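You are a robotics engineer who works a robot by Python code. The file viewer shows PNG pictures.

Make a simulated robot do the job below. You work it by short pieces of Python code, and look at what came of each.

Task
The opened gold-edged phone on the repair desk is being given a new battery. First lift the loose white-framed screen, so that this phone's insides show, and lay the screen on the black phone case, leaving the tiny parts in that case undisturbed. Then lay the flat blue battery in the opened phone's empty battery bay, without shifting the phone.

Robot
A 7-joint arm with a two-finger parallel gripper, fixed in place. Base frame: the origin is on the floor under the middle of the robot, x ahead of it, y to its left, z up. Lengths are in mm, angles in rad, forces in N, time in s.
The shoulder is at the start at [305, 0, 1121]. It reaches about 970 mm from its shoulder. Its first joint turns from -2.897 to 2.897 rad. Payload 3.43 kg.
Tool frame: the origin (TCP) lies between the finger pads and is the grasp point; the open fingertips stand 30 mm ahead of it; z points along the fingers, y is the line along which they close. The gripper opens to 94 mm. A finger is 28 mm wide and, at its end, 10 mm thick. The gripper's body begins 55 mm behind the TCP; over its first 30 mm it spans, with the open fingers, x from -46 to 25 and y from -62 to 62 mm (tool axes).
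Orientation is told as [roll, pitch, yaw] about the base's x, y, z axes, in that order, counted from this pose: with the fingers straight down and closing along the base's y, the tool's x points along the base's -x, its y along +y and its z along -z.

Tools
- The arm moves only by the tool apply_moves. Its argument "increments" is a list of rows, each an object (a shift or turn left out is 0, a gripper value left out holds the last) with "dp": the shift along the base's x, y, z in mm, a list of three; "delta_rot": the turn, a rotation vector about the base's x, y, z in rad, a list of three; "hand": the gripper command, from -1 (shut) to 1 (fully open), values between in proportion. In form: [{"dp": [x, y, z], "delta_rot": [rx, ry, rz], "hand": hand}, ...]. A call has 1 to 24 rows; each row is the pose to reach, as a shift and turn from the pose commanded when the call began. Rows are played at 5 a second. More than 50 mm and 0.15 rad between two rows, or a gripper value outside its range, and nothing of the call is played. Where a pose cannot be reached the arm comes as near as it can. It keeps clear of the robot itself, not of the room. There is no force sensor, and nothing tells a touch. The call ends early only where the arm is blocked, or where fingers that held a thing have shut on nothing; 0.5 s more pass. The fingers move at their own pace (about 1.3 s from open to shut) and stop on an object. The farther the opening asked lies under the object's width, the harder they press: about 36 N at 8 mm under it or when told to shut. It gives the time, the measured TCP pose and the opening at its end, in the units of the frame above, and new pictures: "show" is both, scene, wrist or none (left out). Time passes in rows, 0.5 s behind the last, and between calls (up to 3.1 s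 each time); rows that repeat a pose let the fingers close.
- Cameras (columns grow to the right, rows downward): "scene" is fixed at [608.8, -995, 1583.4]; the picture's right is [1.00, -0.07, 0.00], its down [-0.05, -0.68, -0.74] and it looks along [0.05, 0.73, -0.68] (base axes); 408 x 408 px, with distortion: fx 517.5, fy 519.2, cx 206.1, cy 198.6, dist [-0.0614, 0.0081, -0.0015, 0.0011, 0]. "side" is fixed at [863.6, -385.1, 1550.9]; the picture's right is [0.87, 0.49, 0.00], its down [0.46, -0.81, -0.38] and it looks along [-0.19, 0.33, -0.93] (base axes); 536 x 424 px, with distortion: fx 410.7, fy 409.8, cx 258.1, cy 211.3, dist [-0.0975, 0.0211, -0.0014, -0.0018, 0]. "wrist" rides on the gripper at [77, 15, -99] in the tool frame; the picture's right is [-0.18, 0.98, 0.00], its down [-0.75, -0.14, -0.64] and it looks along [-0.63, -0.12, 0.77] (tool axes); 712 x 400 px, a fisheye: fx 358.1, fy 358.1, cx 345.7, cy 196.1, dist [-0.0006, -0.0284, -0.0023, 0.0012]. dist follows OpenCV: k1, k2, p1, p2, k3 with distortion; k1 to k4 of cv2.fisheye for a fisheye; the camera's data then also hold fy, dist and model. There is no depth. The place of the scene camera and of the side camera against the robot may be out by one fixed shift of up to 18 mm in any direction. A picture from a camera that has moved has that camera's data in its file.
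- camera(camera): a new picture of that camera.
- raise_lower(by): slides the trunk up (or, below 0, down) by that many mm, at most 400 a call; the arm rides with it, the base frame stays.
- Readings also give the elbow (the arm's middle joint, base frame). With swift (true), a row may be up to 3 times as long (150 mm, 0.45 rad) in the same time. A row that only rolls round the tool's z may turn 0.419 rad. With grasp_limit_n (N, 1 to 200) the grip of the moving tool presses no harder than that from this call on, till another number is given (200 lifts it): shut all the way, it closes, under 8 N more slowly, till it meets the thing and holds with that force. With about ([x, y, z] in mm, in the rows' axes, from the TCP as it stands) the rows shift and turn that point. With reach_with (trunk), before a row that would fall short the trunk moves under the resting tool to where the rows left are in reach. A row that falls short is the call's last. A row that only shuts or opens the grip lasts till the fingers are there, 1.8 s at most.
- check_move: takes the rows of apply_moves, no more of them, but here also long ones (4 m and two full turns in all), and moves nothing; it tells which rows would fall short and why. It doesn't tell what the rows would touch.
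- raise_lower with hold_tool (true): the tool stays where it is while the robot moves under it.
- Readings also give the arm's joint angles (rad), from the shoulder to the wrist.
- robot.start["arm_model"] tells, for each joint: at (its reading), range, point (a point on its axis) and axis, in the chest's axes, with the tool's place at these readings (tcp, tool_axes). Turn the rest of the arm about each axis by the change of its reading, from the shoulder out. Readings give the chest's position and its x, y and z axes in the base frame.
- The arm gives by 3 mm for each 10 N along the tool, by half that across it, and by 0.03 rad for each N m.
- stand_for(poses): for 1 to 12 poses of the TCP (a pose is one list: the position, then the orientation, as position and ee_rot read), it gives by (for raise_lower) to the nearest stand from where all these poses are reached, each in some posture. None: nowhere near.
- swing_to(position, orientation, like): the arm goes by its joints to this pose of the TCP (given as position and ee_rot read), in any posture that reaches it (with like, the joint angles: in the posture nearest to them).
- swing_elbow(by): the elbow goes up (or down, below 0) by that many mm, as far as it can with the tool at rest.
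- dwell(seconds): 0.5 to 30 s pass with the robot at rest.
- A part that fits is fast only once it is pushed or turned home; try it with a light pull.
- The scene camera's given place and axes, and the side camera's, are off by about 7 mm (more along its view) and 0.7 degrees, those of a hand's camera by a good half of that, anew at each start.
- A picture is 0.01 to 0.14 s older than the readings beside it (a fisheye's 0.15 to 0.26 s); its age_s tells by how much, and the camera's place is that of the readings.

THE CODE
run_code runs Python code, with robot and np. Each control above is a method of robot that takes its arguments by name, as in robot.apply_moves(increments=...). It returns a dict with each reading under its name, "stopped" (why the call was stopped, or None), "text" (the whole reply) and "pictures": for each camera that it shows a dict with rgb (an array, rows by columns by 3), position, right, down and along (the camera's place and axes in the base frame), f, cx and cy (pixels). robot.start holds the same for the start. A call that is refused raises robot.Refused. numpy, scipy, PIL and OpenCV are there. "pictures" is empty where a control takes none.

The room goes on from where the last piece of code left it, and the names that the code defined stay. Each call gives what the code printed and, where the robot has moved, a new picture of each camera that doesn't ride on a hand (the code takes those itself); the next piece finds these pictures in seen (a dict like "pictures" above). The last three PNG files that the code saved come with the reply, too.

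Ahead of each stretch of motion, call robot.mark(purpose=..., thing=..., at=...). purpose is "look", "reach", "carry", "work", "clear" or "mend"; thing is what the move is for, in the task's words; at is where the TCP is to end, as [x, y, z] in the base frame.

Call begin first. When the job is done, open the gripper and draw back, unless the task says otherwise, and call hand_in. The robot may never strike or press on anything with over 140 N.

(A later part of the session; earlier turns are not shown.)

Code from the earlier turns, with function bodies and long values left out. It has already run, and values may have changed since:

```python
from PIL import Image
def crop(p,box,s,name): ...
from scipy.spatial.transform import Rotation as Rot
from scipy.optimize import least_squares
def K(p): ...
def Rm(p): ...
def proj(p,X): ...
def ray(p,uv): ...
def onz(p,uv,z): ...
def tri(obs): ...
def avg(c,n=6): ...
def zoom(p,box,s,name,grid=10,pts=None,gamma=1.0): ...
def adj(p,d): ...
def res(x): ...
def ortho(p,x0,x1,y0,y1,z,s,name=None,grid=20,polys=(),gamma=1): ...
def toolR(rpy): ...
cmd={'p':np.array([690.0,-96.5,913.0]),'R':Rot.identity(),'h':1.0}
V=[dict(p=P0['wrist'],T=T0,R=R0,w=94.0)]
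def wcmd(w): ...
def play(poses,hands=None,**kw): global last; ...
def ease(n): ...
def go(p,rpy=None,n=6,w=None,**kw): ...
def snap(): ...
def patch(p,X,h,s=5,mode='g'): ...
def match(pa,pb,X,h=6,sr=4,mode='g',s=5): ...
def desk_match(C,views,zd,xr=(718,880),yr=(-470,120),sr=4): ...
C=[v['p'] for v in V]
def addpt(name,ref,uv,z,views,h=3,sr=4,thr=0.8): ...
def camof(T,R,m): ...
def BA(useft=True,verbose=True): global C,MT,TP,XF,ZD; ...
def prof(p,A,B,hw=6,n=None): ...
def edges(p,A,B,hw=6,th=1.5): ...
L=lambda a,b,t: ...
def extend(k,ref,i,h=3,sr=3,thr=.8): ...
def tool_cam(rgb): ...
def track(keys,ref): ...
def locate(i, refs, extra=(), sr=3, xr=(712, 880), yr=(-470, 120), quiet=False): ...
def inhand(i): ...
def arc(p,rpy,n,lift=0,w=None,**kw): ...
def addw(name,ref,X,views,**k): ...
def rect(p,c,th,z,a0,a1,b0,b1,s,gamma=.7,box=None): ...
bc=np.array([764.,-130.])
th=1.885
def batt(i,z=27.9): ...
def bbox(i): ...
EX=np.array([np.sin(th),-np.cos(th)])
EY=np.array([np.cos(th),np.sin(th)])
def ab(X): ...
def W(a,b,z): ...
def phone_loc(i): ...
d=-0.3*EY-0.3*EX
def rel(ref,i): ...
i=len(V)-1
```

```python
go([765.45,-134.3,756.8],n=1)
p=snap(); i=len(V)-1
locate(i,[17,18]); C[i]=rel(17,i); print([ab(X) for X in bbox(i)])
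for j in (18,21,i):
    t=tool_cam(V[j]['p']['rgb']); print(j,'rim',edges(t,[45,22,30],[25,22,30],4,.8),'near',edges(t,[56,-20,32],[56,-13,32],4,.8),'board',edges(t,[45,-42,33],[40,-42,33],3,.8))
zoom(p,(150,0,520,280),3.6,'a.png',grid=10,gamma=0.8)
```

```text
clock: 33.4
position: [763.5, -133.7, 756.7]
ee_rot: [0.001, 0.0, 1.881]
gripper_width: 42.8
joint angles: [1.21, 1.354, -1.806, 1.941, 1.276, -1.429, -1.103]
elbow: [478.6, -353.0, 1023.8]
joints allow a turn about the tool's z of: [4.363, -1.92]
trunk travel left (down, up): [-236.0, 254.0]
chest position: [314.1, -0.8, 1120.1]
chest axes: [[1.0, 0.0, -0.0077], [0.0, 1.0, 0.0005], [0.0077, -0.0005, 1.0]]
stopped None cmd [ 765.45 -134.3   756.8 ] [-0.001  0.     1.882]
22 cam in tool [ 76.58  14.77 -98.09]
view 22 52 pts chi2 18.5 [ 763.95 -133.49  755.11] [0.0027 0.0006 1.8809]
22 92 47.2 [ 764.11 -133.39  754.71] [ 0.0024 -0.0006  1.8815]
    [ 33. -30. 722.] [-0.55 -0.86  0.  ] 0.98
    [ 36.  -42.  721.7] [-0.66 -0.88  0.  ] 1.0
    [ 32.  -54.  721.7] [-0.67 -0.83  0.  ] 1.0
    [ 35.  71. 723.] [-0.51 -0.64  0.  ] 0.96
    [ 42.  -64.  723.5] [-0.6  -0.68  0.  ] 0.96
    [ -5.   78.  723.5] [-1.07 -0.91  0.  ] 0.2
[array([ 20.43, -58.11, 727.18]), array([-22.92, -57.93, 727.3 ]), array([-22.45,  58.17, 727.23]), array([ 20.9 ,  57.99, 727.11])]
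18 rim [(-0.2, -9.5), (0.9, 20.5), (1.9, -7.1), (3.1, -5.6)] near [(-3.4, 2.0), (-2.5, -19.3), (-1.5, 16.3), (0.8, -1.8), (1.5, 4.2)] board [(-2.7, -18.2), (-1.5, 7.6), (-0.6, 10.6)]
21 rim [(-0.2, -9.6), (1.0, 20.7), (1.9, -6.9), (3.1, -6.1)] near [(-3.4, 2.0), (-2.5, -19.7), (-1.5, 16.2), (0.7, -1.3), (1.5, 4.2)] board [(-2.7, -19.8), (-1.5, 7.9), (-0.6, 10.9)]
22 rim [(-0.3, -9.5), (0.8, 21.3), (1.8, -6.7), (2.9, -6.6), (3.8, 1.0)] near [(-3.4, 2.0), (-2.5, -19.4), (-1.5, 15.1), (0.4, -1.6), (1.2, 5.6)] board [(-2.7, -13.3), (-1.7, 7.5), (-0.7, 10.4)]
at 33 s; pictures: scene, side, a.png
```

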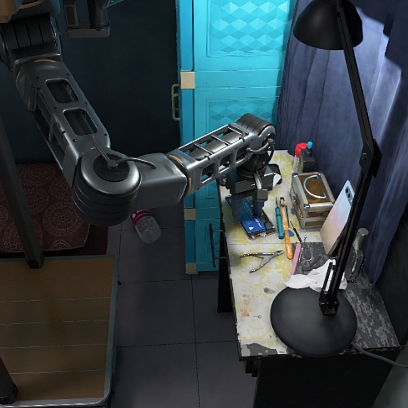

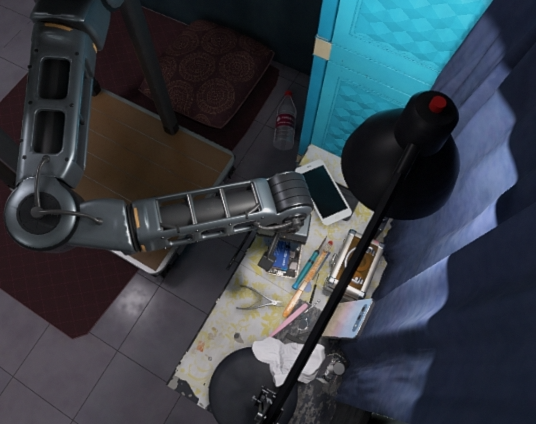

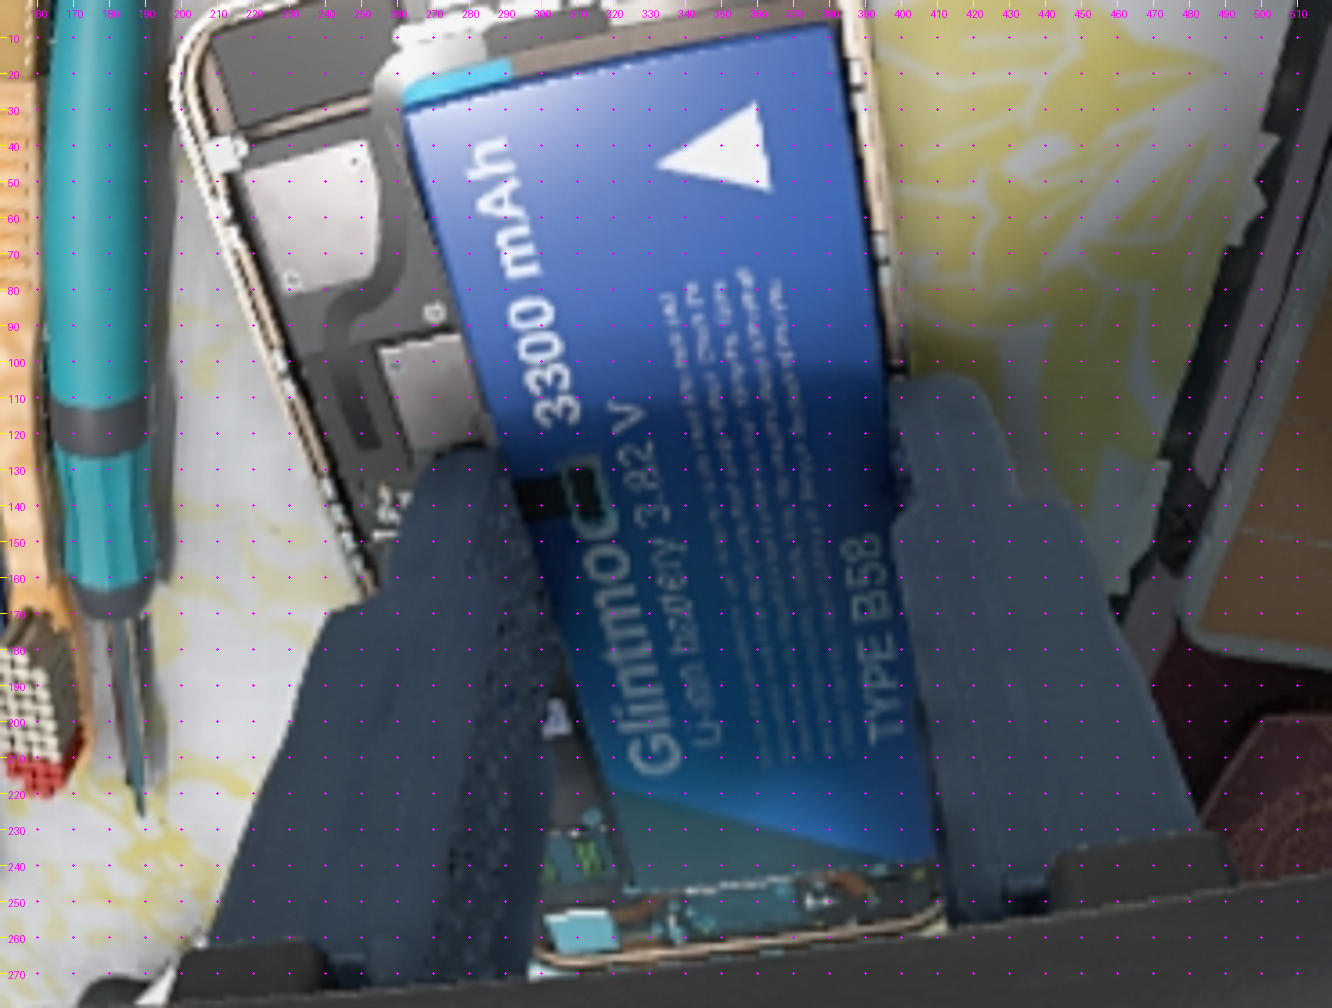

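```python
robot.mark(purpose='clear',thing='flat blue battery',at=[765,-138,785])
p0=cmd['p'].copy(); R=cmd['R']
poses=[(p0,R),(p0+[0,0,1.5],R),(p0+[0,0,8],R),(p0+[0,-2,19],R),(p0+[0,-6,28],R)]
play(poses,[wcmd(49)]*5)
p=snap(); i=len(V)-1
locate(i,[17,12]); C[i]=rel(17,i)
zoom(p,(150,0,520,280),3.6,'a.png',grid=10,gamma=0.8)
Image.fromarray(np.hstack([rect(C[j],bc,th,722.5,-32,52,-80,82,8,.55) for j in(12,i)])).save('b.png')
```

```text
clock: 35.3
position: [763.9, -138.2, 784.9]
ee_rot: [0.002, -0.002, 1.883]
gripper_width: 48.8
joint angles: [1.22, 1.4, -1.772, 1.962, 1.332, -1.449, -1.108]
elbow: [478.2, -357.9, 1043.5]
joints allow a turn about the tool's z of: [4.363, -1.92]
trunk travel left (down, up): [-236.0, 254.0]
chest position: [313.4, -1.4, 1119.2]
chest axes: [[1.0, 0.0001, -0.0077], [0.0, 1.0, 0.0005], [0.0077, -0.0005, 1.0]]
stopped None cmd [ 765.45 -140.3   784.8 ] [-0.001  0.     1.882]
23 cam in tool [ 78.27  14.6  -98.33]
view 23 28 pts chi2 40.7 [ 764.45 -138.62  782.62] [ 0.004  -0.0033  1.8821]
23 91 51.0 [ 764.43 -138.51  782.42] [ 0.0041 -0.0018  1.8821]
    [ 33. -30. 722.] [-0.5  -0.85  0.  ] 0.98
    [ 36.  -42.  721.7] [-0.85 -0.94  0.  ] 1.0
    [ 32.  -54.  721.7] [ 0.09 -0.85  0.  ] 0.99
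    [ 35.  71. 723.] [-0.43 -0.67  0.  ] 0.95
    [ 42.  -64.  723.5] [-0.5  -0.95  0.  ] 0.93
    [ -5.   78.  723.5] [-0.78 -0.59  0.  ] 0.96
at 35 s; pictures: scene, side, a.png, b.png
```

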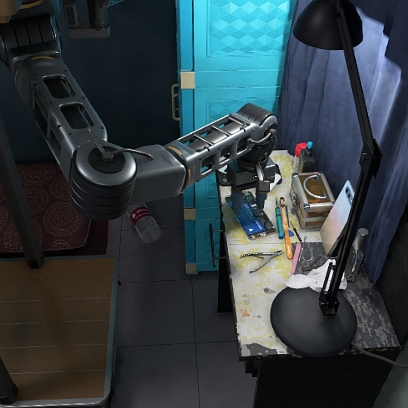

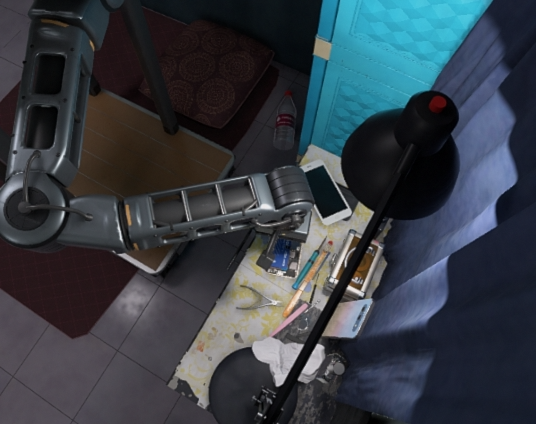

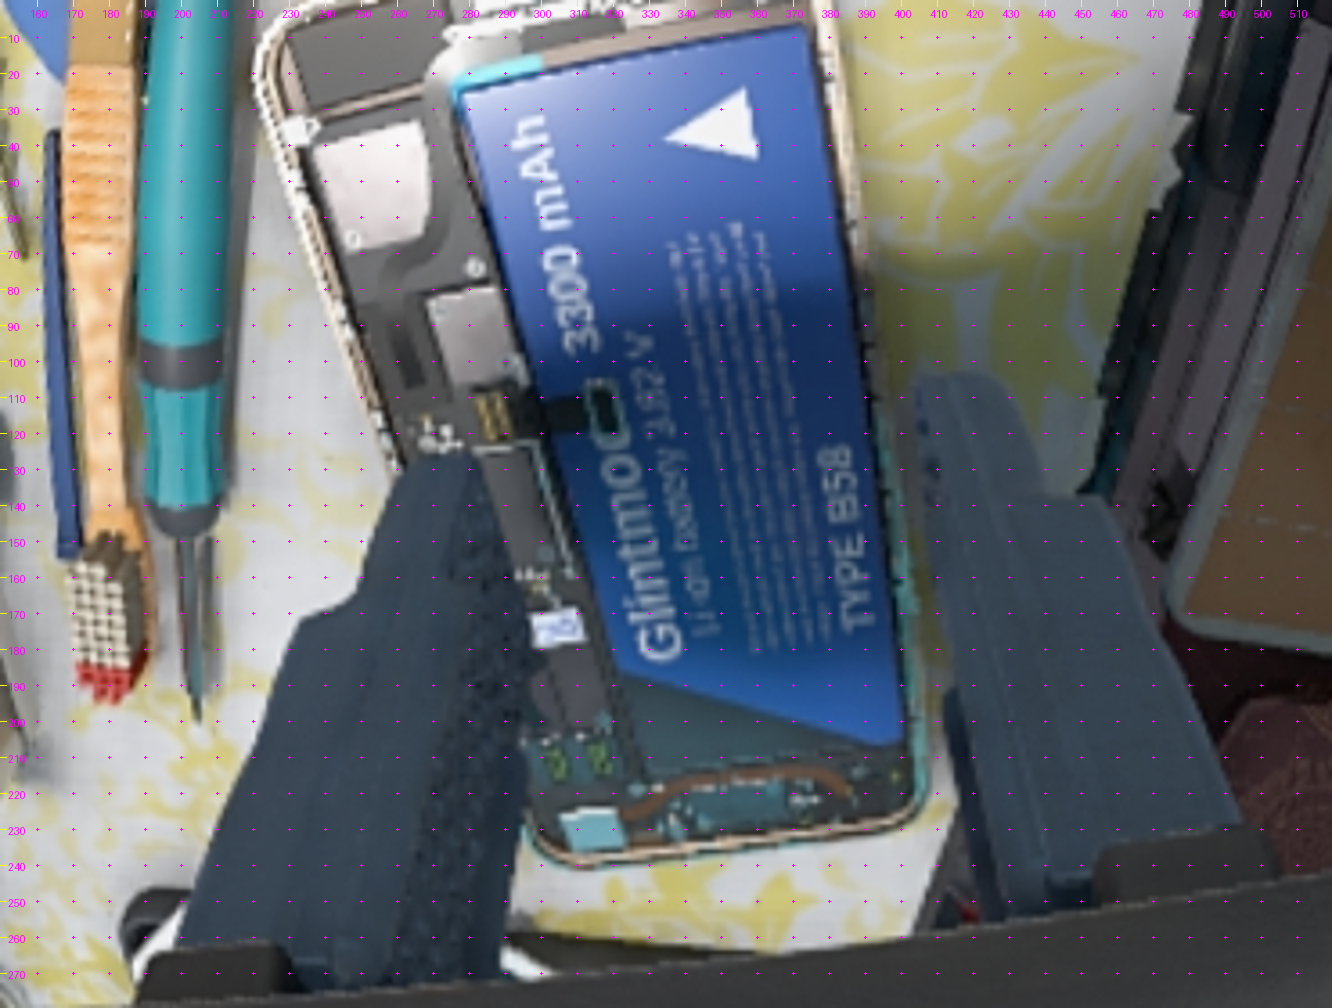

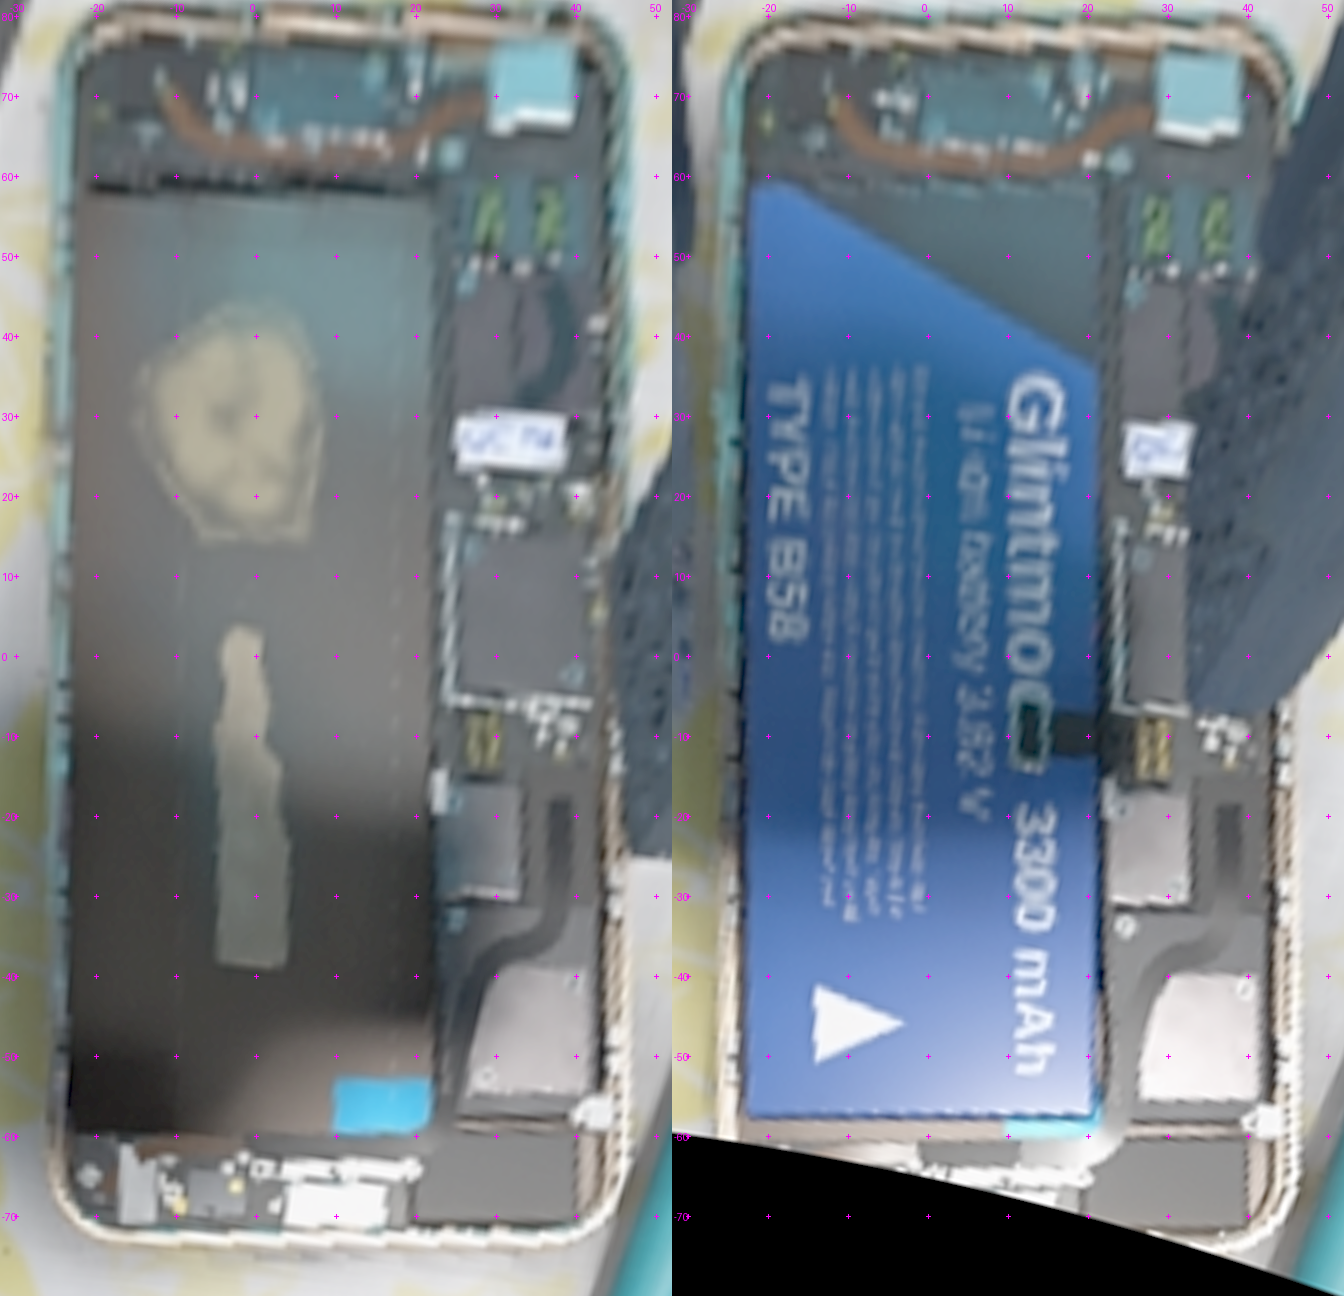

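```python
def batt_pose(views):
    Tb=np.r_[W(-0.9,-3,0)[:2],723+27.9]; Rb=toolR([0,0,1.882]); a=tool_cam(V[17]['p']['rgb'])
    for it in range(2):
        Xs=[];us=[];cs=[]
        for i in views:
            q=dict(C[i]); q['position']=Rb.T@(C[i]['position']-Tb); q['right'],q['down'],q['along']=Rm(C[i])@Rb
            for x,y,h in[(43,3,3),(47.5,13,3),(38,13,3),(46,-14,4),(38,-14,4),(28,-14,4),(18,-14,4),(-6,-13,4),(-16,-13,4),(-26,-13,4),(-36,-13,4),(-7,16,3),(-16,16,3),(-25,16,3),(-35,16,3),(28,6,4),(-37,6,4)]:
                X=np.array([x,y,27.9]); u,sc=match(a,q,X,h,3)
                if sc>.85: Xs.append(X);us.append(u);cs.append(i)
        def f(d):
            R=Rot.from_rotvec(d[3:]).as_matrix()@Rb
            return np.concatenate([proj(C[c],Tb+d[:3]+R@X)[0]-u for X,u,c in zip(Xs,us,cs)])
        s=least_squares(f,np.zeros(6),x_scale=[1,1,1,.01,.01,.01],loss='soft_l1',f_scale=.2)
        Tb=Tb+s.x[:3]; Rb=Rot.from_rotvec(s.x[3:]).as_matrix()@Rb
    print(len(Xs),'rms',np.sqrt((s.fun**2).mean()).round(2),[ab(Tb+Rb@np.array([x,y,27.9])) for x,y in[(54.7,-21.85),(54.7,21.5),(-61.4,21.5),(-61.4,-21.85)]])
batt_pose([22]); batt_pose([23])
```

```text
17 rms 0.03 [array([ 20.64, -58.01, 726.69]), array([-22.71, -57.86, 726.82]), array([-22.29,  58.24, 726.91]), array([ 21.06,  58.09, 726.78])]
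15 rms 0.12 [array([ 20.57, -57.67, 722.84]), array([-22.78, -57.39, 722.93]), array([-22.03,  58.71, 722.37]), array([ 21.32,  58.43, 722.27])]
at 35 s; pictures: none, as the robot has not moved
```

```python
robot.mark(purpose='clear',thing='flat blue battery',at=[690,-140,860])
arc([690,-140,860],[0,0,1.882],7,w=94)
p=snap(); i=len(V)-1; locate(i,[17,12,23,1]); batt_pose([23,i])
zoom(p,(0,0,712,400),2,'a.png',grid=0)
zoom(avg('side'),(160,130,400,410),4,'b.png',grid=0)
zoom(avg('scene'),(200,130,380,370),5,'c.png',grid=0)
```

```text
every row is in reach
clock: 37.1
position: [689.0, -138.6, 860.2]
ee_rot: [-0.001, 0.0, 1.88]
gripper_width: 94.0
joint angles: [1.375, 1.499, -1.677, 2.241, 1.442, -1.525, -1.009]
elbow: [416.9, -382.0, 1089.3]
joints allow a turn about the tool's z of: [4.014, -1.92]
trunk travel left (down, up): [-236.0, 254.0]
chest position: [313.6, 0.2, 1120.8]
chest axes: [[1.0, 0.0, -0.0076], [0.0, 1.0, 0.0006], [0.0076, -0.0006, 1.0]]
stopped None cmd [ 690. -140.  860.] [0.    0.    1.882]
24 cam in tool [ 76.99  15.89 -98.72]
view 24 115 pts chi2 59.9 [ 689.66 -138.62  859.2 ] [-0.      0.0017  1.8801]
25 rms 0.12 [array([ 20.54, -57.75, 723.  ]), array([-22.81, -57.45, 723.12]), array([-22.03,  58.64, 722.4 ]), array([ 21.32,  58.35, 722.28])]
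at 37 s; pictures: scene, side, a.png, b.png, c.png
```

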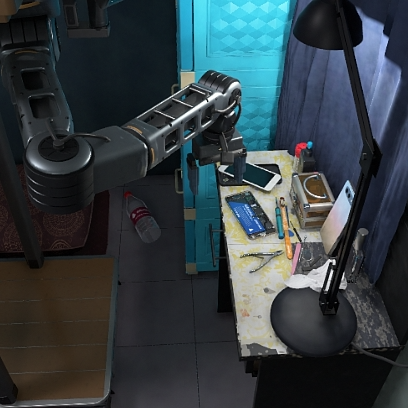

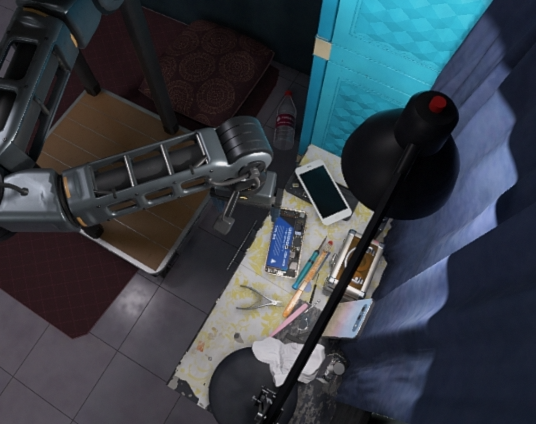

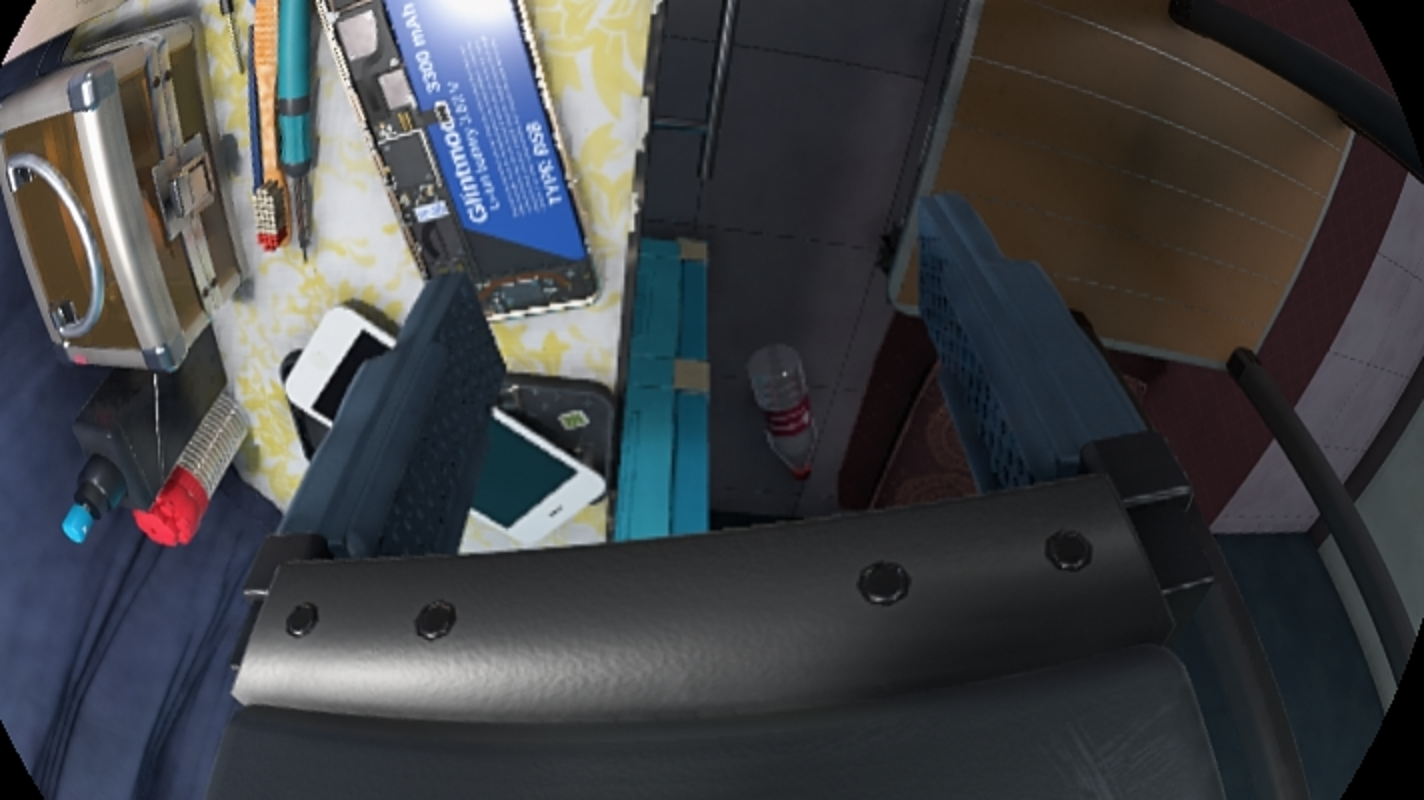

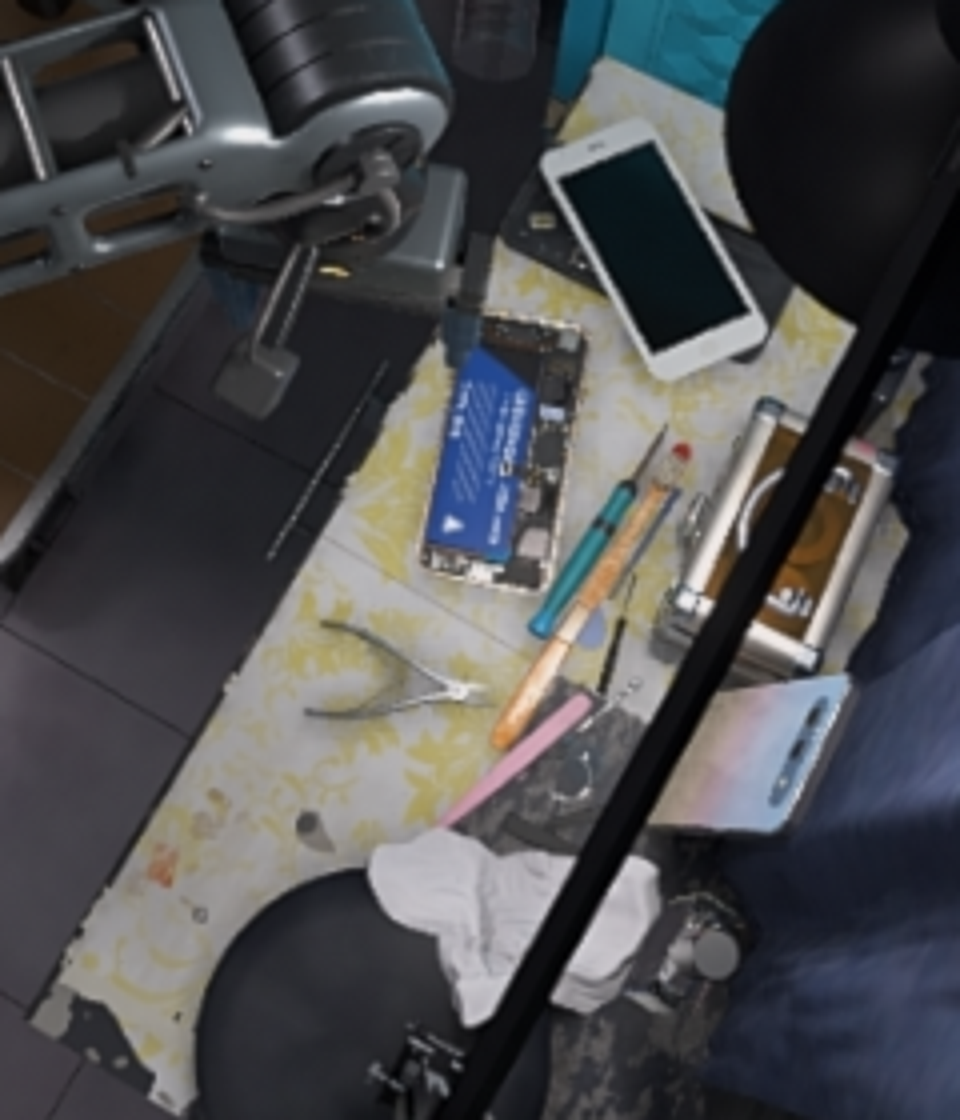

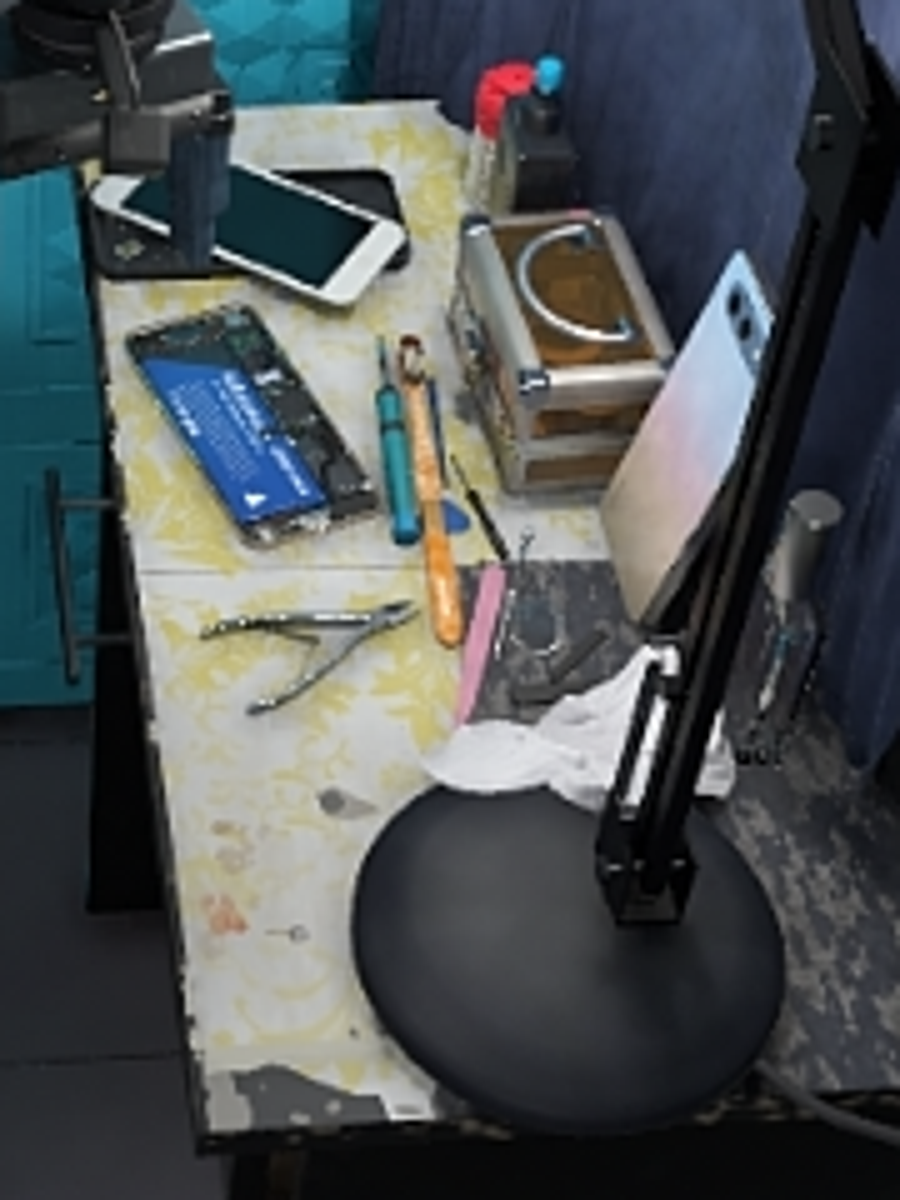

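Request:
hand_in()

```text
Handed in.
```

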